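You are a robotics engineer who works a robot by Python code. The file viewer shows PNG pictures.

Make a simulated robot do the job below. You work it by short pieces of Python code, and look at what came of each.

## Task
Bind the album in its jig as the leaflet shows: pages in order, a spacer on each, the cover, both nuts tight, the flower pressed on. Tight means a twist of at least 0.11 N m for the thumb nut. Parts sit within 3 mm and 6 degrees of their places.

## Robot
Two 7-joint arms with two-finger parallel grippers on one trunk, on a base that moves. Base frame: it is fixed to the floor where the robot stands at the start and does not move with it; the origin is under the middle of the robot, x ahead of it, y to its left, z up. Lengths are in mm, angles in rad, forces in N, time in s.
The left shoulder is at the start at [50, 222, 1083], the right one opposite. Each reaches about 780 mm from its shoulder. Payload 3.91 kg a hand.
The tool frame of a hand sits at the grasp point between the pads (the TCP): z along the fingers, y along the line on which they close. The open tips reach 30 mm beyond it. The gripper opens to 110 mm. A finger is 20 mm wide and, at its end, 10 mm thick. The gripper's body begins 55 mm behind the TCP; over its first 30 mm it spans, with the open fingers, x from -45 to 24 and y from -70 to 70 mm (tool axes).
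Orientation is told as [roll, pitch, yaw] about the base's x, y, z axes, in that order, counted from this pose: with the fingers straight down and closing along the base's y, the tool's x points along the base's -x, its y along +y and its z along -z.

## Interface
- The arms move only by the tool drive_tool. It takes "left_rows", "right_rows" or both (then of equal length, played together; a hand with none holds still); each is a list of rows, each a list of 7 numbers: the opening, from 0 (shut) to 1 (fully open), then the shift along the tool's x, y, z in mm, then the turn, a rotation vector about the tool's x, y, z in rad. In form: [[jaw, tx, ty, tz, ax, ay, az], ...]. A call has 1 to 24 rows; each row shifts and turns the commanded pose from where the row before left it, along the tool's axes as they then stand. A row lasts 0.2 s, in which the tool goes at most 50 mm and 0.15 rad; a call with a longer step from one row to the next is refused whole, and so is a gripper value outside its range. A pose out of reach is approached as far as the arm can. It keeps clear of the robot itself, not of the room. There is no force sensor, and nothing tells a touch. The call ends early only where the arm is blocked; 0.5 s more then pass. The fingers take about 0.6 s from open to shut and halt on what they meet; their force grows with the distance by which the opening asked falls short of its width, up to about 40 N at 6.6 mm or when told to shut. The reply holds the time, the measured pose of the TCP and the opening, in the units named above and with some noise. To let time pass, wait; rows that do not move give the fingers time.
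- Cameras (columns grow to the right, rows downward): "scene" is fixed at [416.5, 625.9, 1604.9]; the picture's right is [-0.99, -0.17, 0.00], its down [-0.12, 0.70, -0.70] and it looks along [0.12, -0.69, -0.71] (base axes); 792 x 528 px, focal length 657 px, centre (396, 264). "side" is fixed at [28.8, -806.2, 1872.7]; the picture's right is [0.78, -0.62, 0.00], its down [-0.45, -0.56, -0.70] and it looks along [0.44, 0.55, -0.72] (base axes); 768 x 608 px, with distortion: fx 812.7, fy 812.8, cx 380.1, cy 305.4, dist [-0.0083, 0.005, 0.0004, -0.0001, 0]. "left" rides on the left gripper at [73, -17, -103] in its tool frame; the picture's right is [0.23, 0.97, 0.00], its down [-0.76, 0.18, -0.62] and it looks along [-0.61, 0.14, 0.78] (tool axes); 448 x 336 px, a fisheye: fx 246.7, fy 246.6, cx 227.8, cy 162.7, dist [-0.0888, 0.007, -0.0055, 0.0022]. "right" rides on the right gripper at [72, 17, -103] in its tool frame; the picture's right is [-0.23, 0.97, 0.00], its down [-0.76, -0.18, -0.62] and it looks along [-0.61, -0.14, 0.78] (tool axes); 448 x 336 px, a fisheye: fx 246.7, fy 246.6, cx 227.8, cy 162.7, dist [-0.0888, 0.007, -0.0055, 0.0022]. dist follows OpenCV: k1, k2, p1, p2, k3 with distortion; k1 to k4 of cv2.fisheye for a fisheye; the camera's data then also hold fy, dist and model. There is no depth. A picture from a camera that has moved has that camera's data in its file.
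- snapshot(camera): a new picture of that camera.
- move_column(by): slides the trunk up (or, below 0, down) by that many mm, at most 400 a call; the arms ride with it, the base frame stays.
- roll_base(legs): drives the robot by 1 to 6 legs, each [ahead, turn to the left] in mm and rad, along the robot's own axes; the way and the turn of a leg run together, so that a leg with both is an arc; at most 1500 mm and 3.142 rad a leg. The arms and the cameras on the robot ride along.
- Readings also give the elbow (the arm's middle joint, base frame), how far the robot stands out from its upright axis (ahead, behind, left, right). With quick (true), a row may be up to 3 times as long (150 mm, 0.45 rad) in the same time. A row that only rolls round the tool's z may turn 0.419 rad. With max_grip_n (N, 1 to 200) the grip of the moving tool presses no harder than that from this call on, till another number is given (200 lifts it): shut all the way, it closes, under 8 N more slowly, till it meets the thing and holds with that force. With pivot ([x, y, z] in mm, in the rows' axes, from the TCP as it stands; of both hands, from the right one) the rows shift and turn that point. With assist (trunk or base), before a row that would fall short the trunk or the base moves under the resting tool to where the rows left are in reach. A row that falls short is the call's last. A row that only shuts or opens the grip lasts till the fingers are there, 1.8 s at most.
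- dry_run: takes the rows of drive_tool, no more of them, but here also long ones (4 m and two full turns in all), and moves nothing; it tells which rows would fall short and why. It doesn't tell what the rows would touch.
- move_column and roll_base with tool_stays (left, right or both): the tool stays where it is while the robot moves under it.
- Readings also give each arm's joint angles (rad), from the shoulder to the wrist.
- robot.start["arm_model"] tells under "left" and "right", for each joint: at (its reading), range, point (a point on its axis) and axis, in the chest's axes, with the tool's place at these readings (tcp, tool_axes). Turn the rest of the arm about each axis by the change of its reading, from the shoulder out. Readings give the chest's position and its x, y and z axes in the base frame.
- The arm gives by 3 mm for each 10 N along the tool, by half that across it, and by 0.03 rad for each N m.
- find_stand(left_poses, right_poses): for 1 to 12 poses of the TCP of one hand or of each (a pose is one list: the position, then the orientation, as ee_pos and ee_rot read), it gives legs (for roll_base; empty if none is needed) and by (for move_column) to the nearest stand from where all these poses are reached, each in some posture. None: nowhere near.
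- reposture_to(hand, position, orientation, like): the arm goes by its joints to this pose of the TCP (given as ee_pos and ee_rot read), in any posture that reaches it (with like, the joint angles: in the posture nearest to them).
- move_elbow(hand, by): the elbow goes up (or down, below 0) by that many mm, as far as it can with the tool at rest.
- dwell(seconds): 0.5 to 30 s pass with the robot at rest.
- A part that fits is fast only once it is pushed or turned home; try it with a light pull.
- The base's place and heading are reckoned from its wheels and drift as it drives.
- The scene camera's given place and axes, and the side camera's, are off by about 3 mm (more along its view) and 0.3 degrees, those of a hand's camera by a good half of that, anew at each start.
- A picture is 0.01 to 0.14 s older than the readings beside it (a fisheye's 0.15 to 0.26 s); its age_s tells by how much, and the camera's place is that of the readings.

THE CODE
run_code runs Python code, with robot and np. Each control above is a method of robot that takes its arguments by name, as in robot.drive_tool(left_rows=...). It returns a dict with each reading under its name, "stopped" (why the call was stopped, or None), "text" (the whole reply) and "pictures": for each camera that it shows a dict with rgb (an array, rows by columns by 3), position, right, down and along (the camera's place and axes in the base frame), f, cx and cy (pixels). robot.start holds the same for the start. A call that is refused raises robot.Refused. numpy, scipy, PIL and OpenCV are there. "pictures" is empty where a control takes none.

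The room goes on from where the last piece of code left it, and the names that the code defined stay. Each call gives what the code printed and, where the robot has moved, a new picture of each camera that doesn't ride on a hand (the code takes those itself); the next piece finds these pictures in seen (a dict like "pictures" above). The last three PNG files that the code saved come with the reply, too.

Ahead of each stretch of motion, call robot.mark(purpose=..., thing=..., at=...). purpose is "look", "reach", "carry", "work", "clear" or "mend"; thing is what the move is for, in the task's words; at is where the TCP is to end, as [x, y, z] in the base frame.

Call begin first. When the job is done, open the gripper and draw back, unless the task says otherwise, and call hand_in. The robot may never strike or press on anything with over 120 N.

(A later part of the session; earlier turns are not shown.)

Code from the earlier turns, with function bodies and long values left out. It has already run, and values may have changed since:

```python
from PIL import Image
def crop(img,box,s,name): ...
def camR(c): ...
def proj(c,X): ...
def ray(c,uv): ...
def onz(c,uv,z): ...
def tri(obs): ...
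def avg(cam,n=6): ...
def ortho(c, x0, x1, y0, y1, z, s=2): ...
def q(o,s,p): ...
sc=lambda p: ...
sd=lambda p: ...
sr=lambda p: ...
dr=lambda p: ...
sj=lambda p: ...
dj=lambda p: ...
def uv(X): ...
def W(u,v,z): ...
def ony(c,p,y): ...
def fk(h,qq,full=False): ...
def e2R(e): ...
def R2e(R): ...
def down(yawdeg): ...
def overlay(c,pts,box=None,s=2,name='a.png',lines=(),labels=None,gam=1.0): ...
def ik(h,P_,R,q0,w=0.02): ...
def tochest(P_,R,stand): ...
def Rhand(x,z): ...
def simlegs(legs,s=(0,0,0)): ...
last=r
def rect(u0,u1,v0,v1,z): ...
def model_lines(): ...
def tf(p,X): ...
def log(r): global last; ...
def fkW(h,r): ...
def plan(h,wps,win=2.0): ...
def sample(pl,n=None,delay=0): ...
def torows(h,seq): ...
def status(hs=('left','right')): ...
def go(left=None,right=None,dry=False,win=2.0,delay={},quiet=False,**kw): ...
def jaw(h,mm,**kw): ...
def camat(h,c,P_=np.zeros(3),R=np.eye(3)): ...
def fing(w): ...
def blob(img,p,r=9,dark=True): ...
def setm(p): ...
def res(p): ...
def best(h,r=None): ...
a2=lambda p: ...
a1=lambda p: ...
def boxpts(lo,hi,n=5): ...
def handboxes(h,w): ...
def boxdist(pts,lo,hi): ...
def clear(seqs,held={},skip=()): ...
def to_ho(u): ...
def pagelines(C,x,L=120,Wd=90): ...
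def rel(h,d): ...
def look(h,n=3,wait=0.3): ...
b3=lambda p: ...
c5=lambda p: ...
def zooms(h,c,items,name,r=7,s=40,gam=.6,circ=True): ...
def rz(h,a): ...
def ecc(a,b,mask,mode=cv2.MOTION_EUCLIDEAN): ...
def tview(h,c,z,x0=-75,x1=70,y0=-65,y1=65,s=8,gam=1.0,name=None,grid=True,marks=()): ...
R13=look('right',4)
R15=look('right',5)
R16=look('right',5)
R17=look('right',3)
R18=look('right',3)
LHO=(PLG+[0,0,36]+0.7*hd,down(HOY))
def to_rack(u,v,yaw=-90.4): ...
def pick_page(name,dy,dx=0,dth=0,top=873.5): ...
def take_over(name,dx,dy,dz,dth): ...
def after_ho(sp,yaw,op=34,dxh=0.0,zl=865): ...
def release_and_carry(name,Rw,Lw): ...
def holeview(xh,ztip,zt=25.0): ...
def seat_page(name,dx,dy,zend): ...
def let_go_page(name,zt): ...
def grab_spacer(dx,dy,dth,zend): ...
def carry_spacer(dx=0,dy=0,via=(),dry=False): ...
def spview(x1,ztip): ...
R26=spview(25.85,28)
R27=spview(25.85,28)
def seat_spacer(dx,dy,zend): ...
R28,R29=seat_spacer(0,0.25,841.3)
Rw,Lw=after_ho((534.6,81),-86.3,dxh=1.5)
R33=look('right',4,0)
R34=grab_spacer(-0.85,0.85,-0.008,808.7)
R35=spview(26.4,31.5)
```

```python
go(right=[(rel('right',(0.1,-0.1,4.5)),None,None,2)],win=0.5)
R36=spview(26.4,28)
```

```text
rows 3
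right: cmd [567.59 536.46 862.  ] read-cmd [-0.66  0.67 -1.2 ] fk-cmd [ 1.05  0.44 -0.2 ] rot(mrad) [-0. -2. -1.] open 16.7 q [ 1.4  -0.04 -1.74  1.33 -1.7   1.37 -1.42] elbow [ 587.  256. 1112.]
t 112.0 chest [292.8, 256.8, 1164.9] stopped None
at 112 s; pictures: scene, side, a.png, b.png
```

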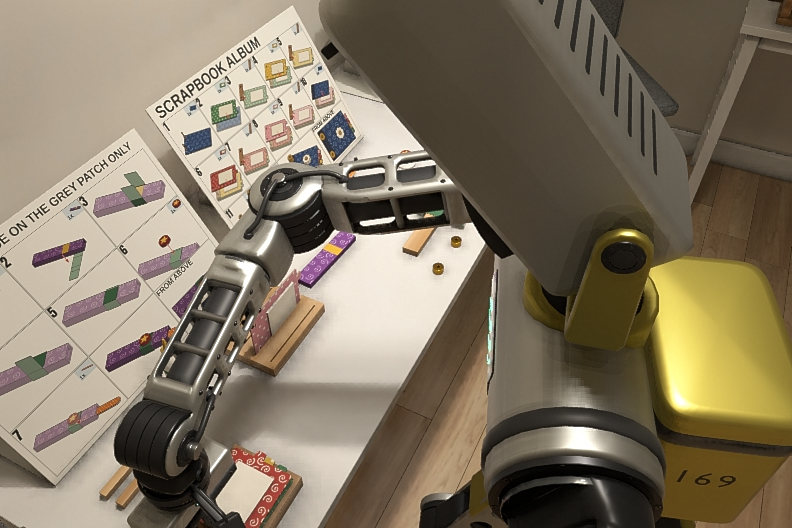

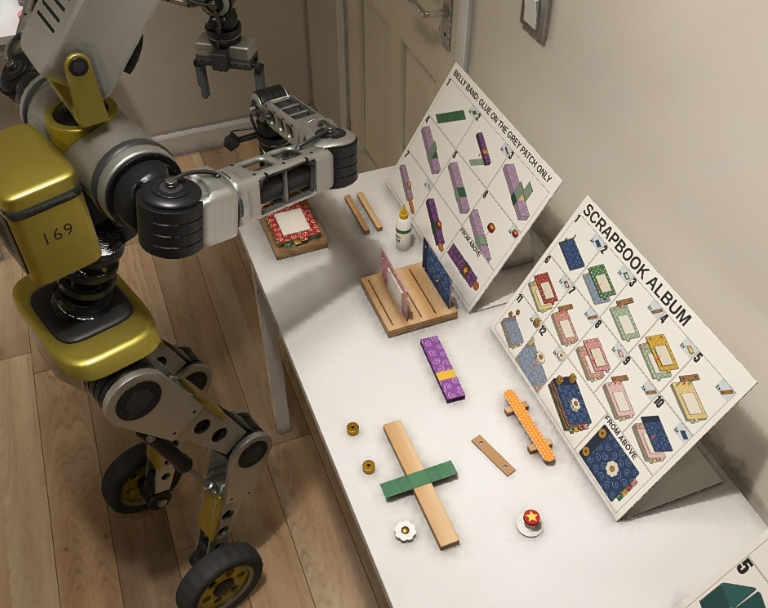

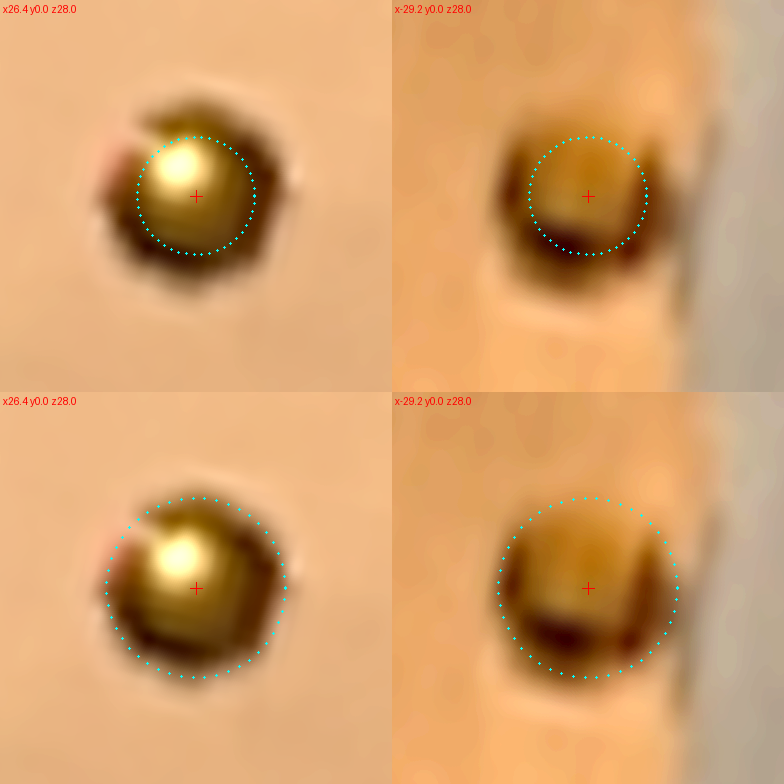

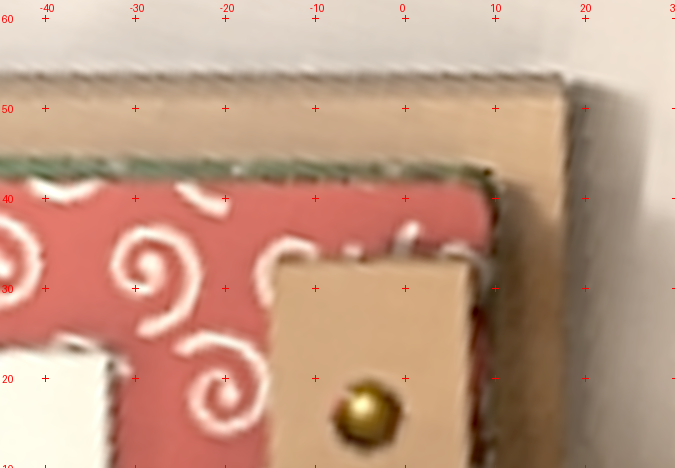

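```python
R37,R38=seat_spacer(0.6,-0.3,846.6)
Rw,Lw=to_rack(681.5,191.5,-90.4)
robot.mark(purpose='reach',thing='pink page',at=[float(x) for x in W(681.5,191.5,889.5)])
go(left=Lw,right=Rw,delay={'left':6})
R39=look('right',3)
tview('right',R39,925-873.5,-60,90,-45,45,7,.8,'b.png')
```

```text
rows 5
right: cmd [566.99 536.17 846.6 ] read-cmd [-0.59 -0.04  7.2 ] fk-cmd [-0.54  0.48  8.05] rot(mrad) [ 2. -2. -1.] open 17.2 q [ 1.39 -0.04 -1.75  1.32 -1.71  1.36 -1.42] elbow [ 587.  254. 1108.]
t 113.2 chest [290.1, 257.0, 1165.2] stopped None
Traceback (most recent call last):
  File "code67", line 2, in <module>
    R37,R38=seat_spacer(0.6,-0.3,846.6)
            ~~~~~~~~~~~^^^^^^^^^^^^^^^^
  File "code55", line 6, in seat_spacer
    assert last['right_ee_pos'][2]<zend+4
           ^^^^^^^^^^^^^^^^^^^^^^^^^^^^^^
AssertionError
at 113 s; pictures: scene, side
```

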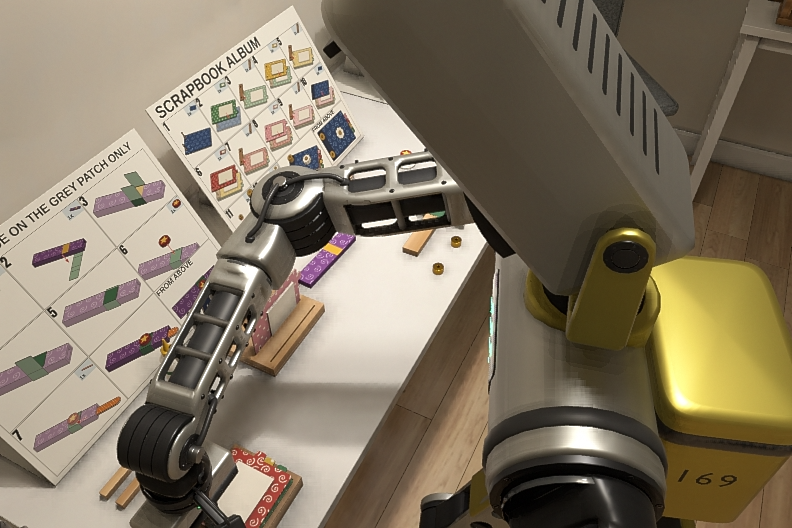

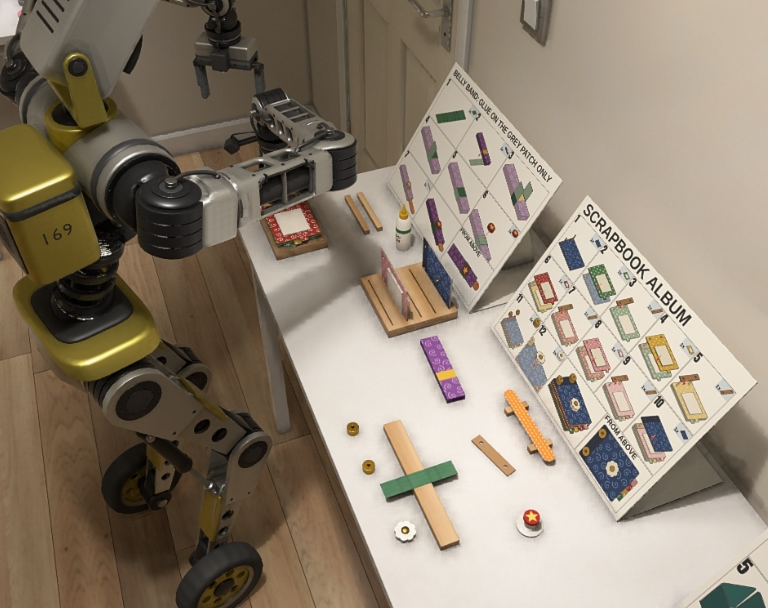

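```python
R37=look('right',5,0)
zooms('right',R37,[(26.4,0,28,3.2),(-29.2,0,28,3.2)],'a.png',r=10,s=26,gam=.8)
Image.fromarray(np.hstack([tview('right',c,28,-60,60,-45,30,8,.8) for c in (R36,R37)])).save('b.png')
```

```text
at 113 s; pictures: a.png, b.png
```

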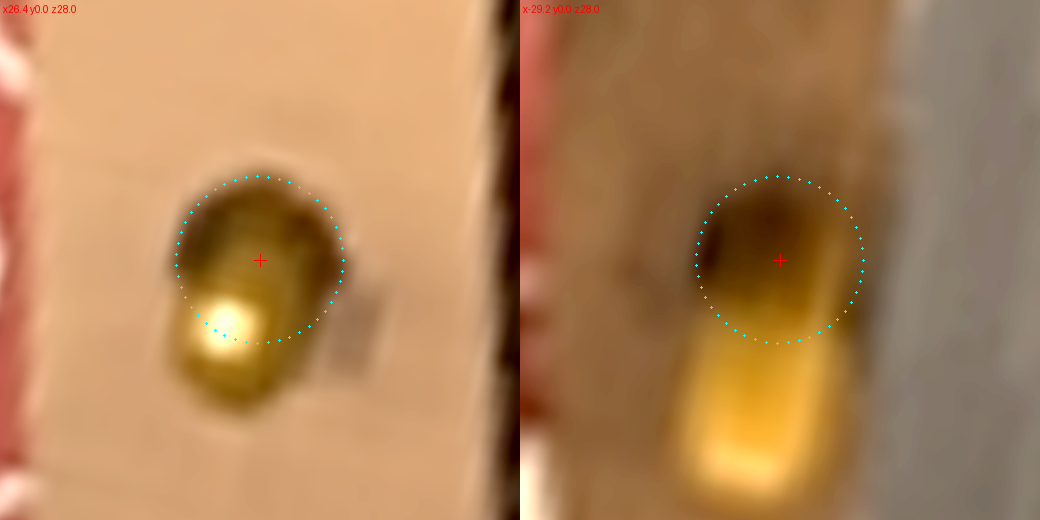

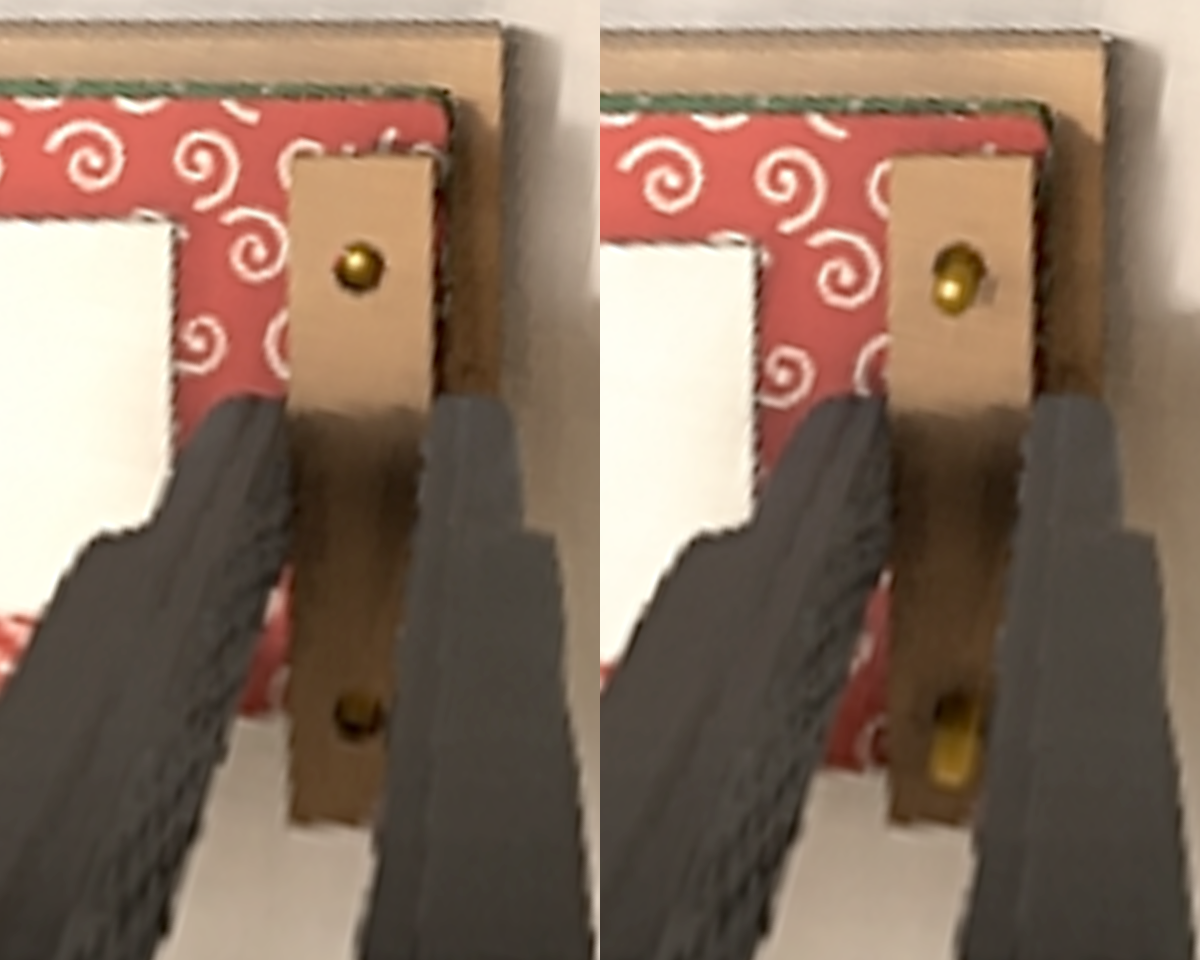

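```python
robot.mark(purpose='mend',thing='spacer',at=[float(x) for x in W(568,536.3,846.6)])
go(right=[(rel('right',(0,0,-5.5)),None,None,5),(rel('right',(-1.1,0.15,-5.0)),None,None,0.6)],win=0.4)
R38=look('right',4)
zooms('right',R38,[(26.4,0,28,3.2),(-29.2,0,28,3.2)],'a.png',r=10,s=26,gam=.8)
```

```text
rows 4
right: cmd [568.09 536.3  851.6 ] read-cmd [-1.52 -0.02  2.3 ] fk-cmd [-1.51  0.96  3.46] rot(mrad) [-0. -2. -1.] open 17.0 q [ 1.39 -0.04 -1.75  1.32 -1.71  1.36 -1.42] elbow [ 587.  254. 1108.]
t 114.3 chest [290.2, 257.1, 1164.9] stopped None
at 114 s; pictures: scene, side, a.png
```

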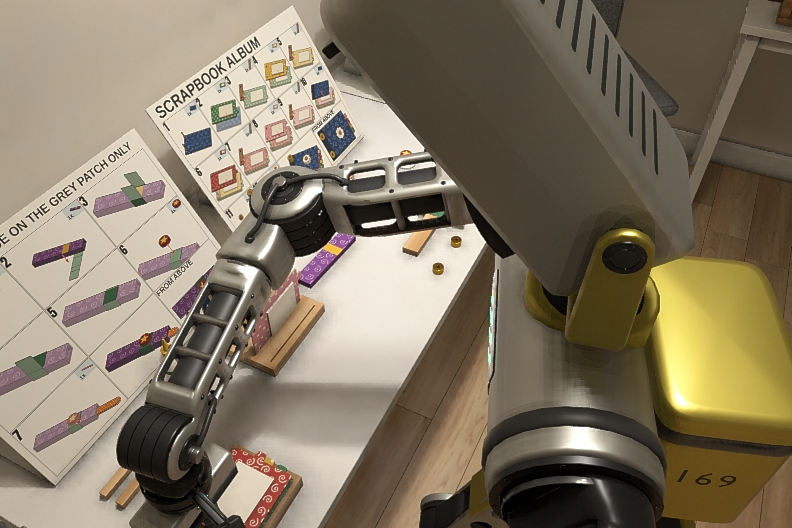

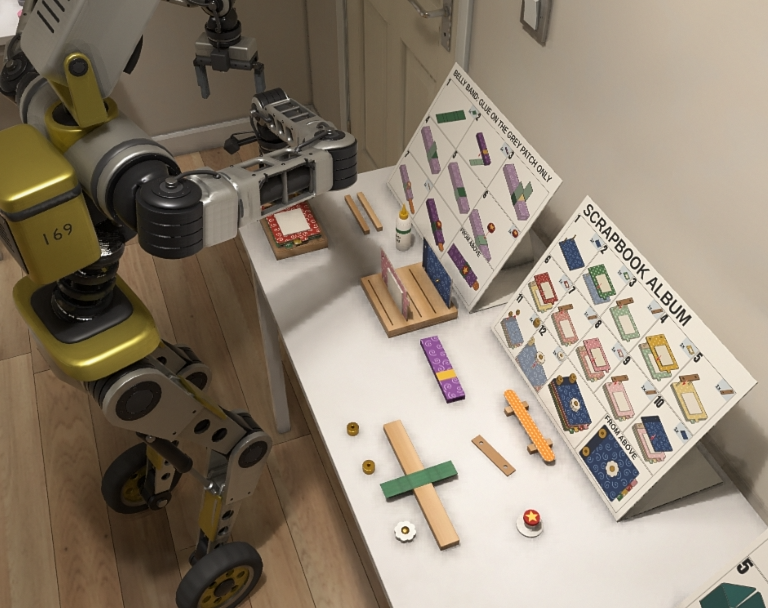

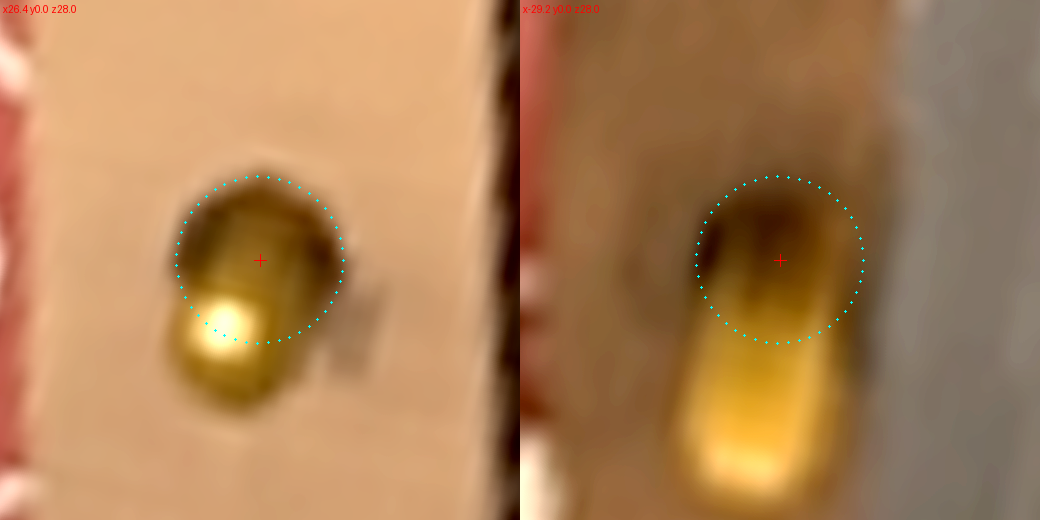

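```python
go(right=[(rel('right',(0,0,-3.6)),None,None,2.5)],win=0.4)
R39=look('right',4)
zooms('right',R39,[(26.4,0,28,3.2),(-29.2,0,28,3.2)],'a.png',r=10,s=26,gam=.8)
```

```text
rows 2
right: cmd [568.09 536.3  855.2 ] read-cmd [0.09 0.16 0.4 ] fk-cmd [-1.21  1.43 -0.4 ] rot(mrad) [ 2. -2. -1.] open 17.0 q [ 1.39 -0.04 -1.75  1.33 -1.71  1.36 -1.42] elbow [ 585.  256. 1109.]
t 114.9 chest [291.5, 257.7, 1164.0] stopped None
at 115 s; pictures: scene, side, a.png
```

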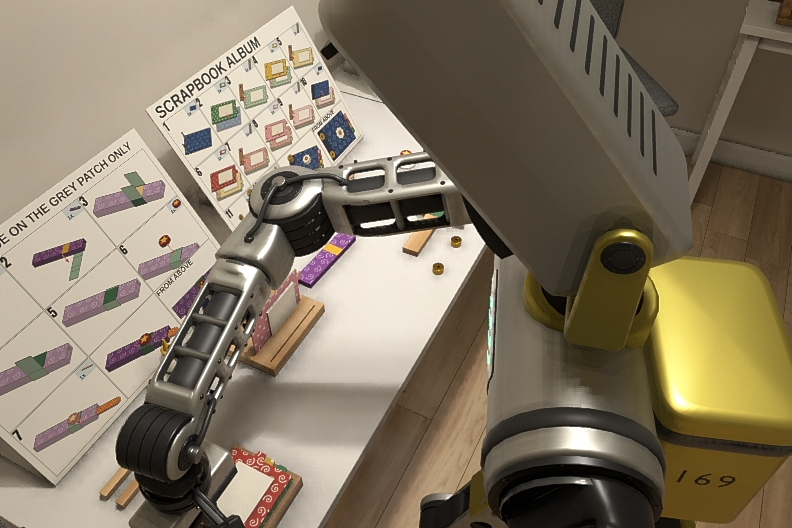

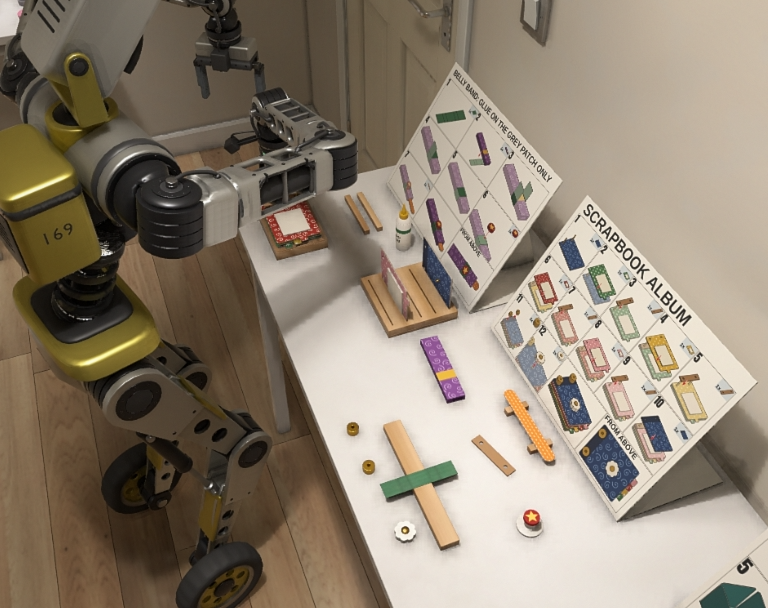

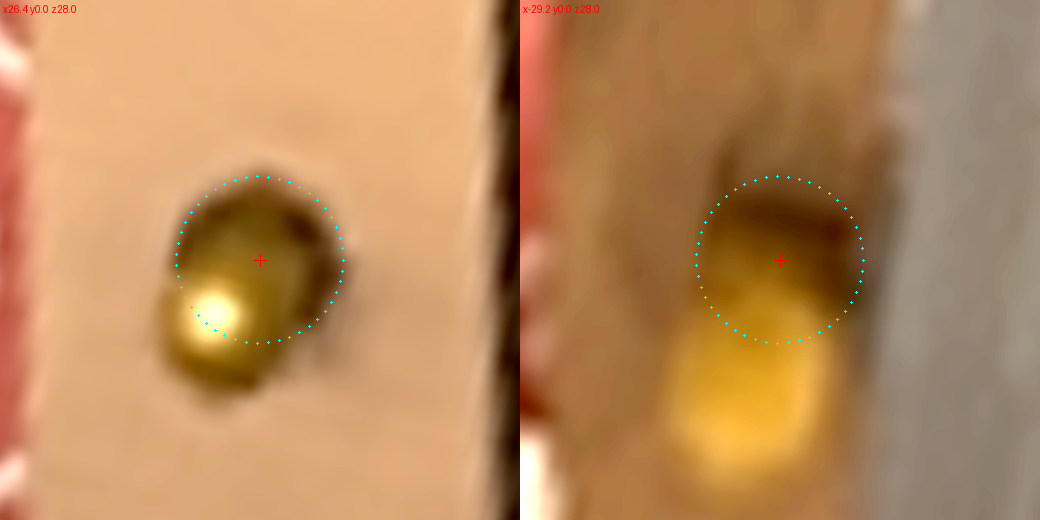

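```python
def frame_xy(c,zt):
    z=zt-804; s=10
    a=tview('right',c,z,40,62,-45,30,s).astype(float)
    g_=a.sum(2)
    # outer lower edge (x) : strongest dark line between table and frame side, at y -30..5
    prof=g_[:,150:500].mean(1); i=np.argmax(prof[:-6]-prof[6:])+3; xe=62-(i+.5)/s
    prof=g_[130:190,:].mean(0)[560:720]; j=np.argmax(prof[:-6]-prof[6:])+3; ye=-45+(560+j+.5)/s
    return round(xe,2),round(ye,2)
for n,c,zt,x1 in [('R13 blocked tip',R13,864.1,27.2),('R15 blocked tip',R15,865,27.2),('R16 ok',R16,862.9,27.2),('R17 ok',R17,857.4,27.2),('R18 seated',R18,837.8,27.2),('R26 blocked',R26,864.5,25.85),('R27 ok',R27,862.5,25.85),('R28 seated',R28,841.2,25.85),('R35',R35,867,26.4),('R36 ok',R36,861.4,26.4),('R37 stuck',R37,854.2,26.4),('R38',R38,854.4,26.4),('R39',R39,855.2,26.4)]:
    x,y=frame_xy(c,zt); print(n,round(x-x1,2),y)
Image.fromarray(np.hstack([tview('right',c,28,-45,40,-12,12,12,.8) for c in (R17,R37,R39,R28)])).save('a.png')
```

```text
R13 blocked tip 26.55 19.35
R15 blocked tip 26.85 17.45
R16 ok 27.25 17.85
R17 ok 27.15 18.25
R18 seated 27.65 18.75
R26 blocked 26.6 17.65
R27 ok 26.9 18.45
R28 seated 27.6 18.05
R35 26.55 18.15
R36 ok 27.65 17.65
R37 stuck 27.15 18.05
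R38 27.25 17.95
R39 27.55 17.55
at 115 s; pictures: a.png
```

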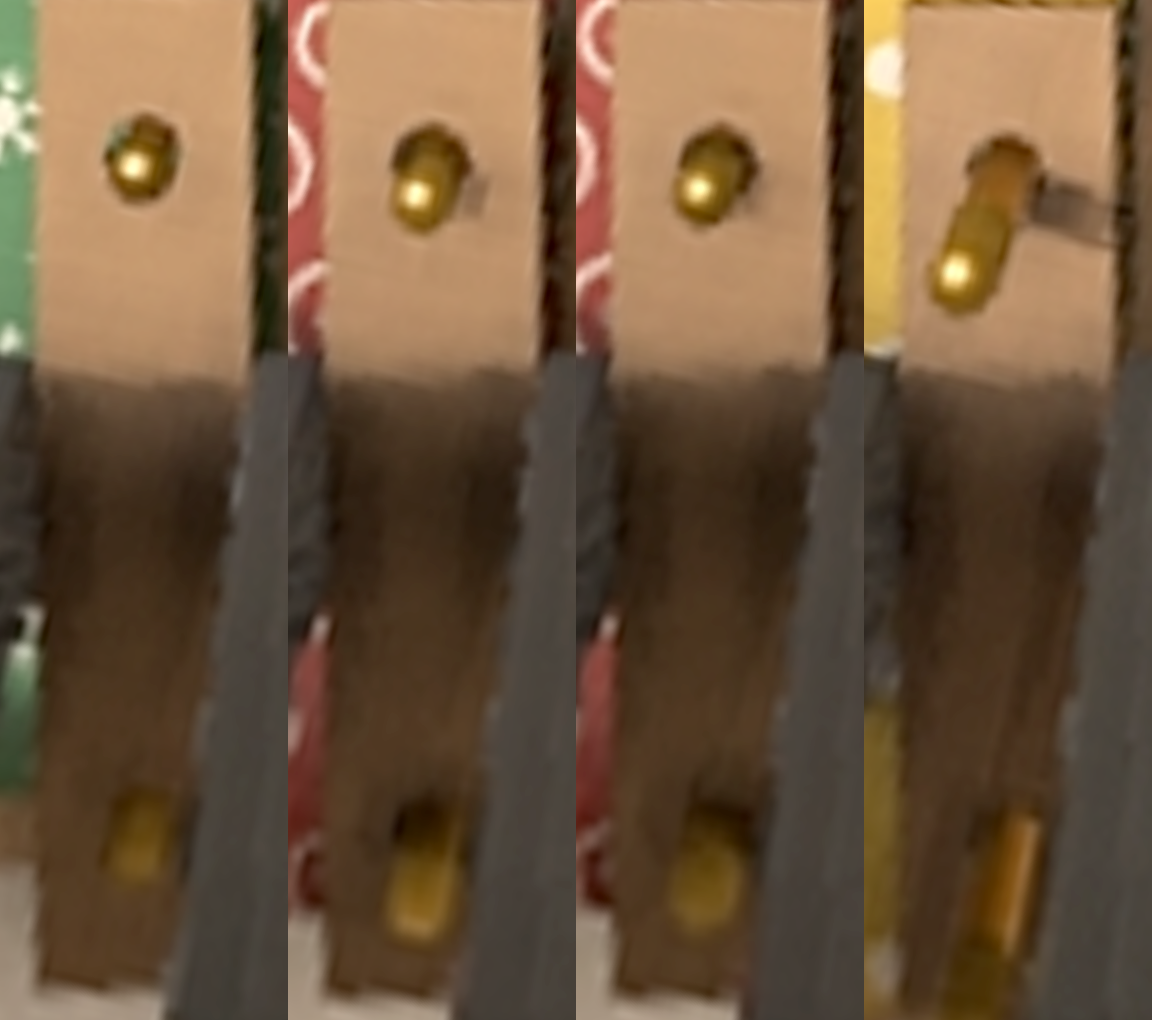

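```python
go(right=[(rel('right',(0.2,-0.6,0)),None,None,0.8),(rel('right',(0.2,-0.6,4)),None,None,2)],win=0.4)
R40=look('right',4)
print(frame_xy(R40,(last['right_ee_pos'][2]+fkW('right',last)[0][2])/2))
Image.fromarray(np.hstack([tview('right',c,28,-45,40,-12,12,12,.8) for c in (R37,R39,R40)])).save('a.png')
```

```text
rows 4
right: cmd [567.88 535.71 851.2 ] read-cmd [0.07 0.48 2.4 ] fk-cmd [-0.25  1.47  2.42] rot(mrad) [ 4. -3. -0.] open 17.0 q [ 1.39 -0.04 -1.75  1.33 -1.72  1.36 -1.42] elbow [ 588.  255. 1106.]
t 115.9 chest [291.6, 257.7, 1164.1] stopped None
(np.float64(54.25), np.float64(18.55))
at 116 s; pictures: scene, side, a.png
```

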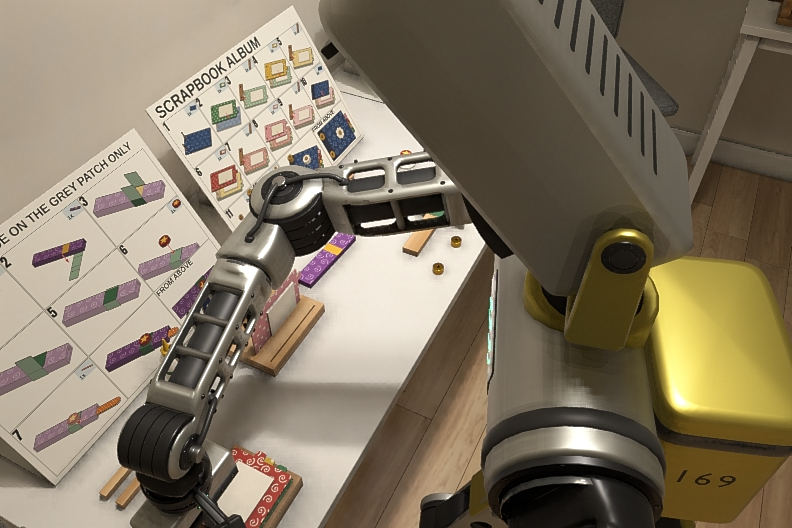

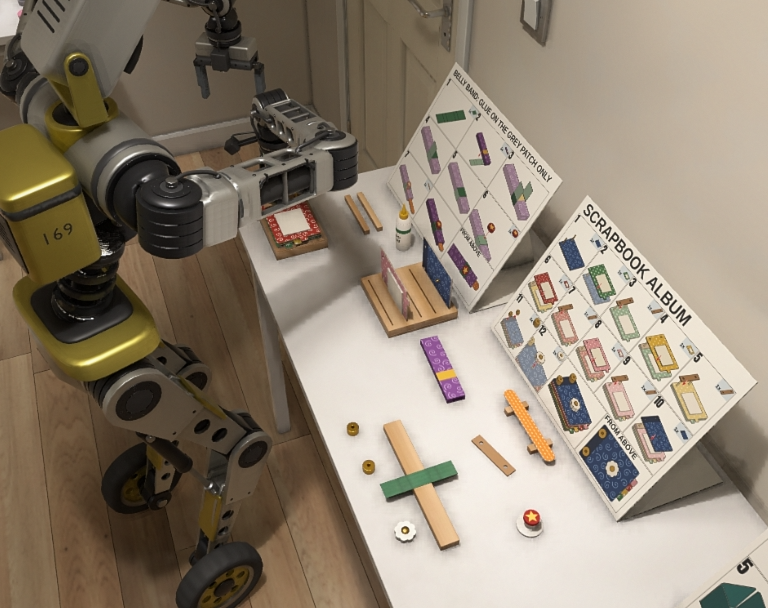

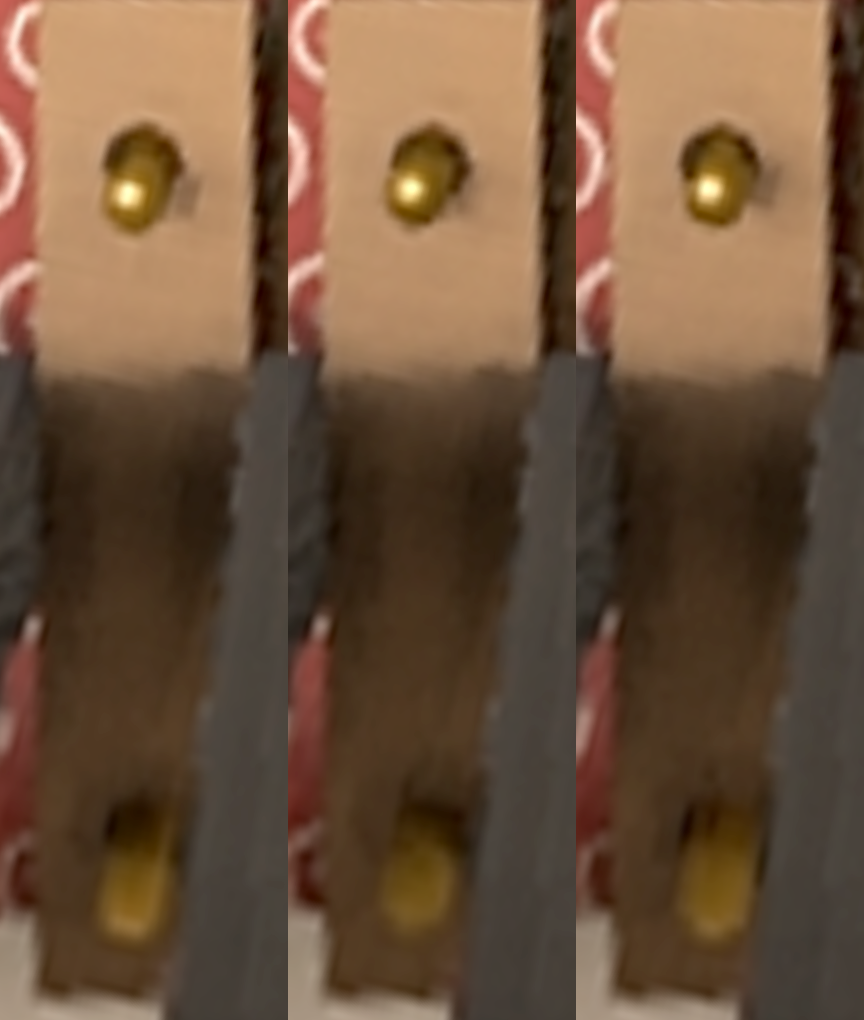

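```python
print(last['text'][:200])
go(right=[(rel('right',(1.1,0.8,-0.6)),None,None,0.5)],win=0.3)
R41=look('right',4)
x,y=frame_xy(R41,(last['right_ee_pos'][2]+fkW('right',last)[0][2])/2);print(x-26.4,y)
Image.fromarray(np.hstack([tview('right',c,28,-45,40,-12,12,12,.8) for c in (R37,R40,R41)])).save('a.png')
```

```text
time: 115.9
left_ee_pos: [715.4, 524.8, 1000.6]
left_ee_rot: [0.001, -0.003, -2.477]
left_opening: 109.0
left_joint angles: [2.094, 0.932, -2.159, 1.866, -1.318, 1.34, 1.459]
left_elbow: [504.1, 714.3
rows 4
right: cmd [566.79 536.52 851.8 ] read-cmd [-0.07  0.96  1.1 ] fk-cmd [ 0.24  0.5  -0.29] rot(mrad) [ 3. -3. -0.] open 17.0 q [ 1.38 -0.04 -1.75  1.33 -1.72  1.36 -1.42] elbow [ 588.  255. 1106.]
t 116.8 chest [291.8, 257.7, 1164.1] stopped None
27.450000000000003 18.15
at 117 s; pictures: scene, side, a.png
```

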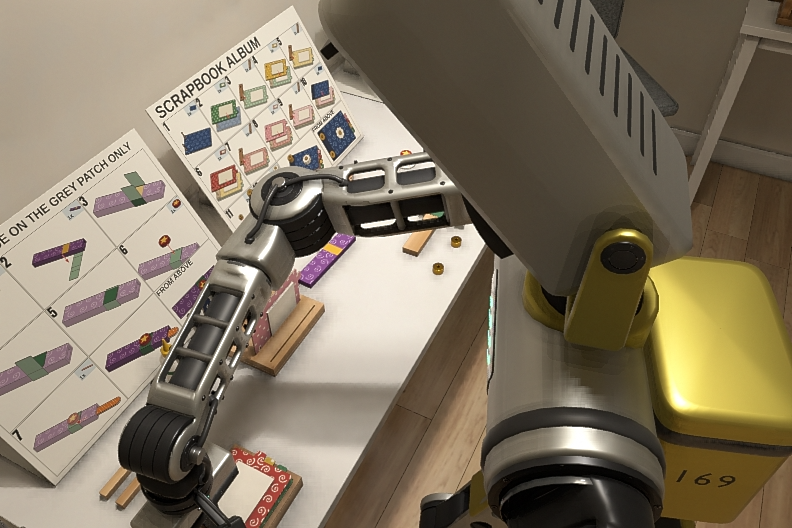

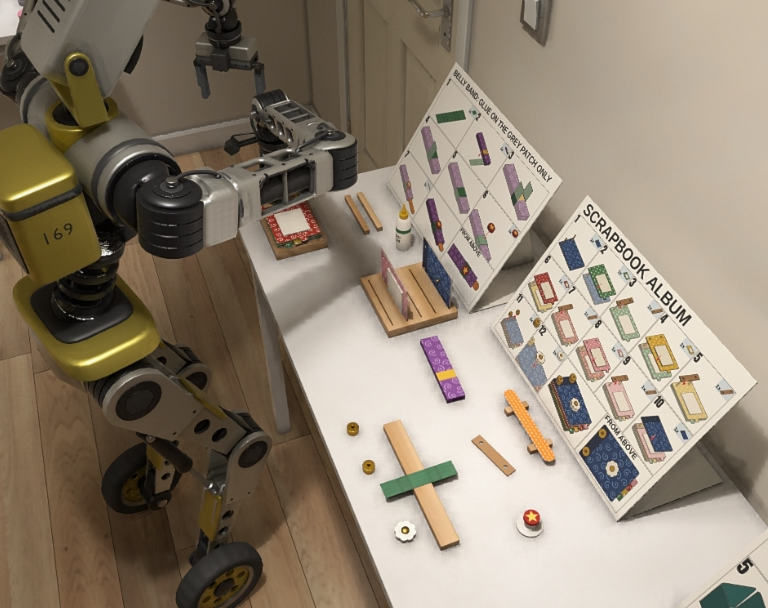

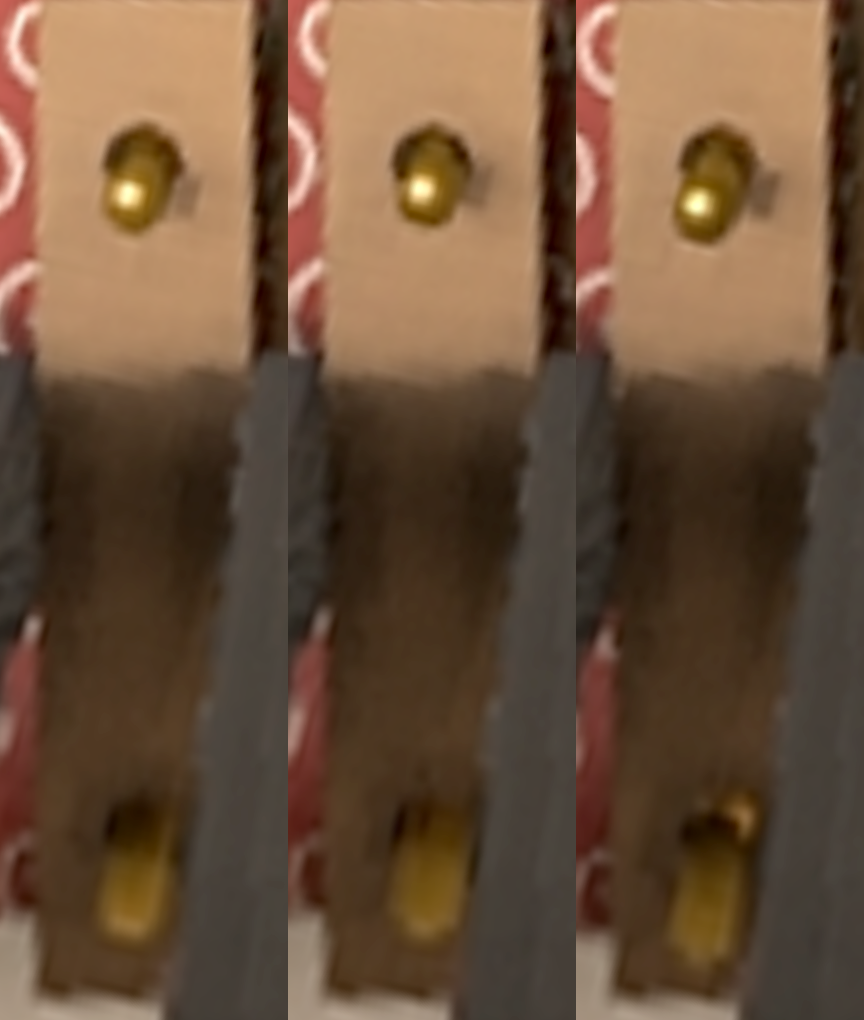

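```python
robot.mark(purpose='carry',thing='spacer',at=[float(x) for x in W(567,536.3,846.6)])
p=rel('right',(-0.2,-0.1,0))
go(right=[(np.r_[p[:2],846.6],None,None,3)],win=0.8)
assert last['right_ee_pos'][2]<849.5
Ra=look('right',2)
robot.mark(purpose='clear',thing='spacer',at=[float(x) for x in W(567,536.3,880)])
jaw('right',25); Rb=look('right',2)
Image.fromarray(np.hstack([tview('right',c,28,-60,60,-45,30,7,.8) for c in (Ra,Rb)])).save('a.png')
```

```text
rows 3
right: cmd [566.99 536.42 846.6 ] read-cmd [0.46 0.03 1.6 ] fk-cmd [-0.11  0.82  0.51] rot(mrad) [ 1. -8. -0.] open 17.0 q [ 1.38 -0.04 -1.76  1.32 -1.72  1.35 -1.42] elbow [ 586.  254. 1104.]
t 117.7 chest [291.6, 257.5, 1164.1] stopped None
right: cmd [566.99 536.42 846.6 ] read-cmd [-1.81  0.28  0.3 ] fk-cmd [-2.21  1.82  0.43] rot(mrad) [-3.  2.  1.] open 25.3 q [ 1.38 -0.05 -1.76  1.31 -1.71  1.35 -1.42] elbow [ 584.  259. 1102.]
t 118.3 chest [291.5, 257.6, 1164.1] stopped None
at 118 s; pictures: scene, side, a.png
```

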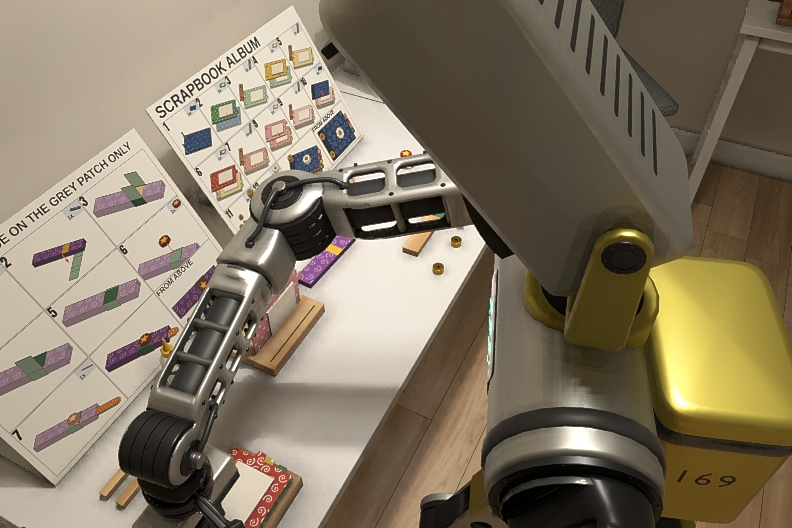

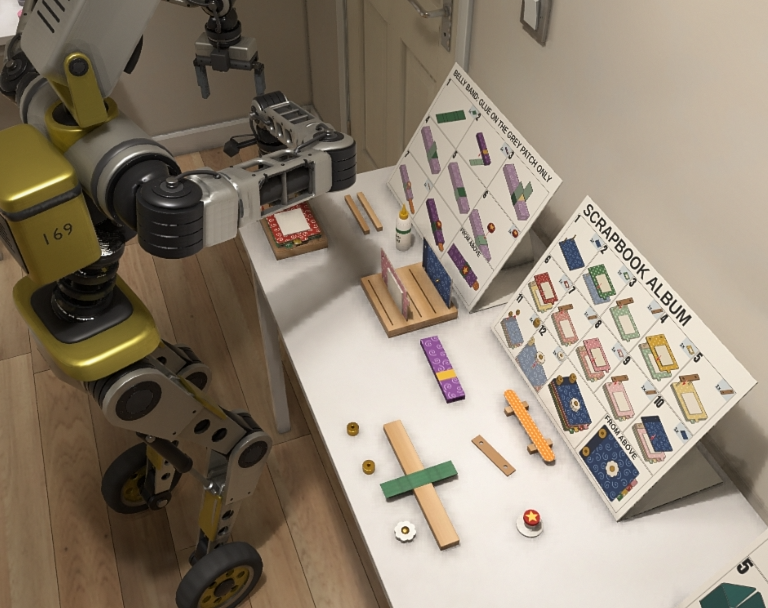

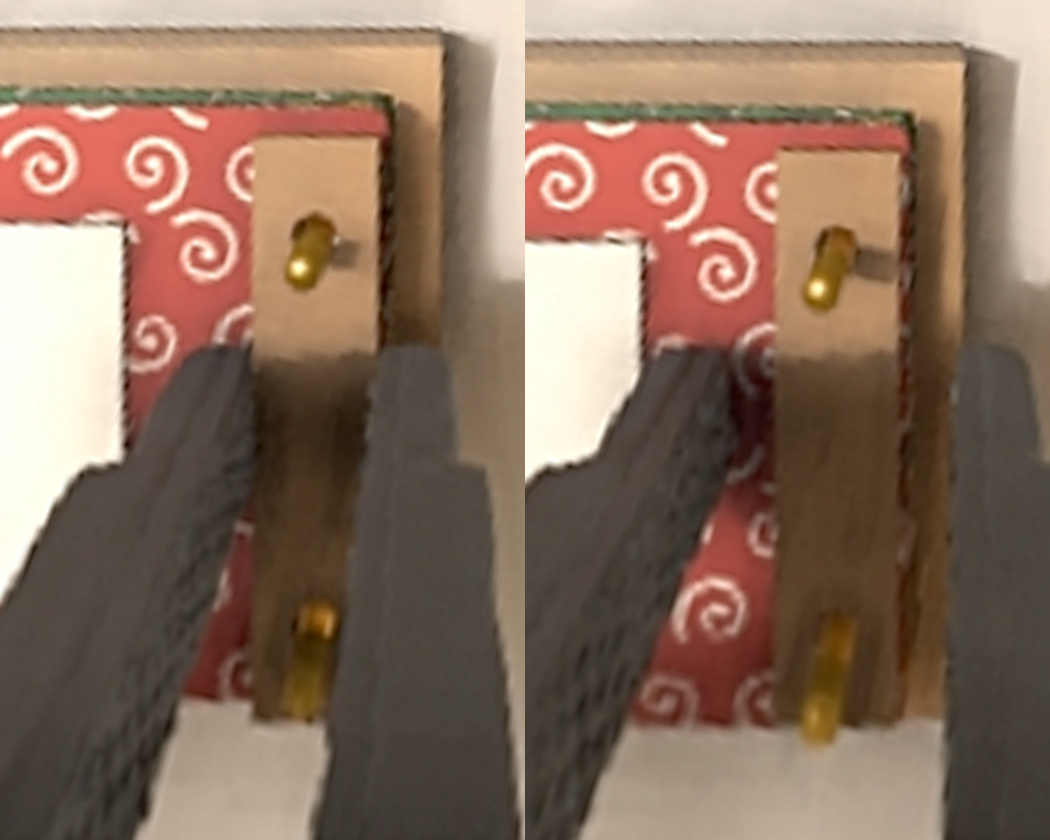

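```python
LHO=(LHO[0]+W(0,2,2),LHO[1])
Rw,Lw=to_rack(681.3,191.5,-90.4)
robot.mark(purpose='reach',thing='pink page',at=[float(x) for x in W(681.3,191.5,889.5)])
go(left=Lw,right=Rw,delay={'left':6})
R42=look('right',3)
tview('right',R42,925-873.5,-60,90,-45,45,7,.8,'b.png')
```

```text
rows 16
left: cmd [ 566.61  478.56 1037.7 ] read-cmd [-0.4   0.41 -0.8 ] fk-cmd [ 0.88  0.47 -0.78] rot(mrad) [-0. -1. -1.] open 109.0 q [ 2.03  0.33 -1.89  1.79 -1.17  1.33  1.47] elbow [ 407.  710. 1287.]
right: cmd [681.3 191.5 925. ] read-cmd [ 0.72 -1.39  3.8 ] fk-cmd [2.11 0.53 2.08] rot(mrad) [-2.  1. -3.] open 20.9 q [ 1.52  1.09 -1.67  1.92 -1.64  1.45 -0.42] elbow [ 546.  -57. 1154.]
t 122.0 chest [292.2, 257.0, 1163.6] stopped None
at 122 s; pictures: scene, side, b.png
```

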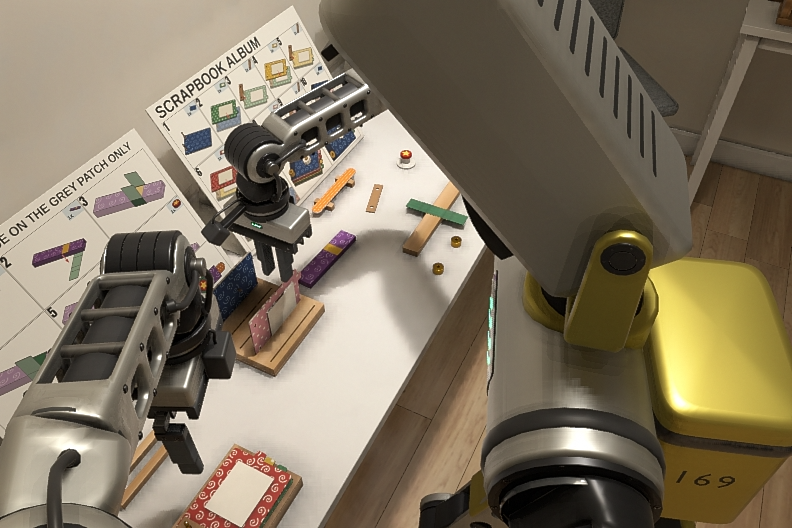

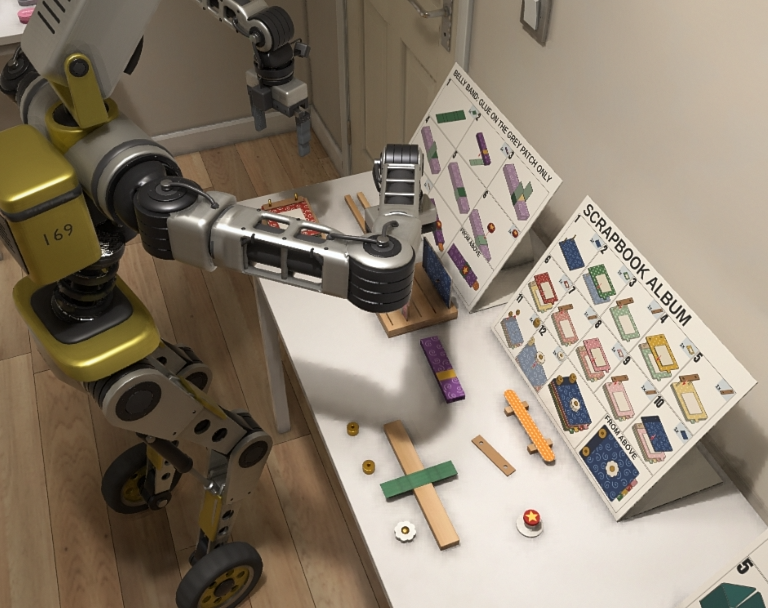

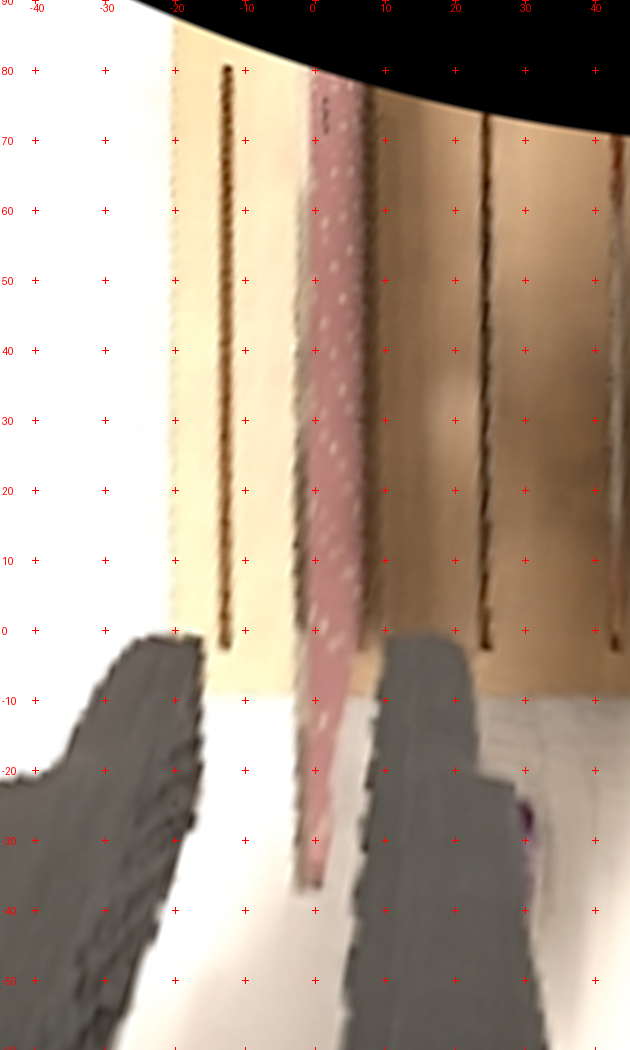

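```python
L24,R43=pick_page('pink page',-1.7,dx=1.5,dth=0.004)
```

```text
rows 5
right: cmd [679.61 193.01 889.5 ] read-cmd [0.57 0.72 0.4 ] fk-cmd [0.24 0.08 0.89] rot(mrad) [-2.  1.  1.] open 20.9 q [ 1.46  1.07 -1.72  1.9  -1.7   1.35 -0.41] elbow [ 549.  -53. 1145.]
t 123.3 chest [291.3, 256.6, 1166.1] stopped None
right: cmd [679.61 193.01 889.5 ] read-cmd [1.41 0.35 0.2 ] fk-cmd [1.02 0.32 0.84] rot(mrad) [-2. -4.  0.] open 1.4 q [ 1.46  1.07 -1.72  1.9  -1.71  1.35 -0.4 ] elbow [ 549.  -53. 1145.]
t 123.9 chest [291.5, 256.5, 1166.1] stopped None
rows 21
right: cmd [556.34 408.66 975.  ] read-cmd [-0.39  0.88  0.8 ] fk-cmd [1.28 1.34 0.46] rot(mrad) [-2.  1.  2.] open 1.2 q [ 0.92  0.91 -1.4   1.86 -0.25  0.75 -0.31] elbow [ 544.  -26. 1041.]
t 128.5 chest [292.4, 257.6, 1162.9] stopped None
at 129 s; pictures: scene, side, a.png, b.png
```

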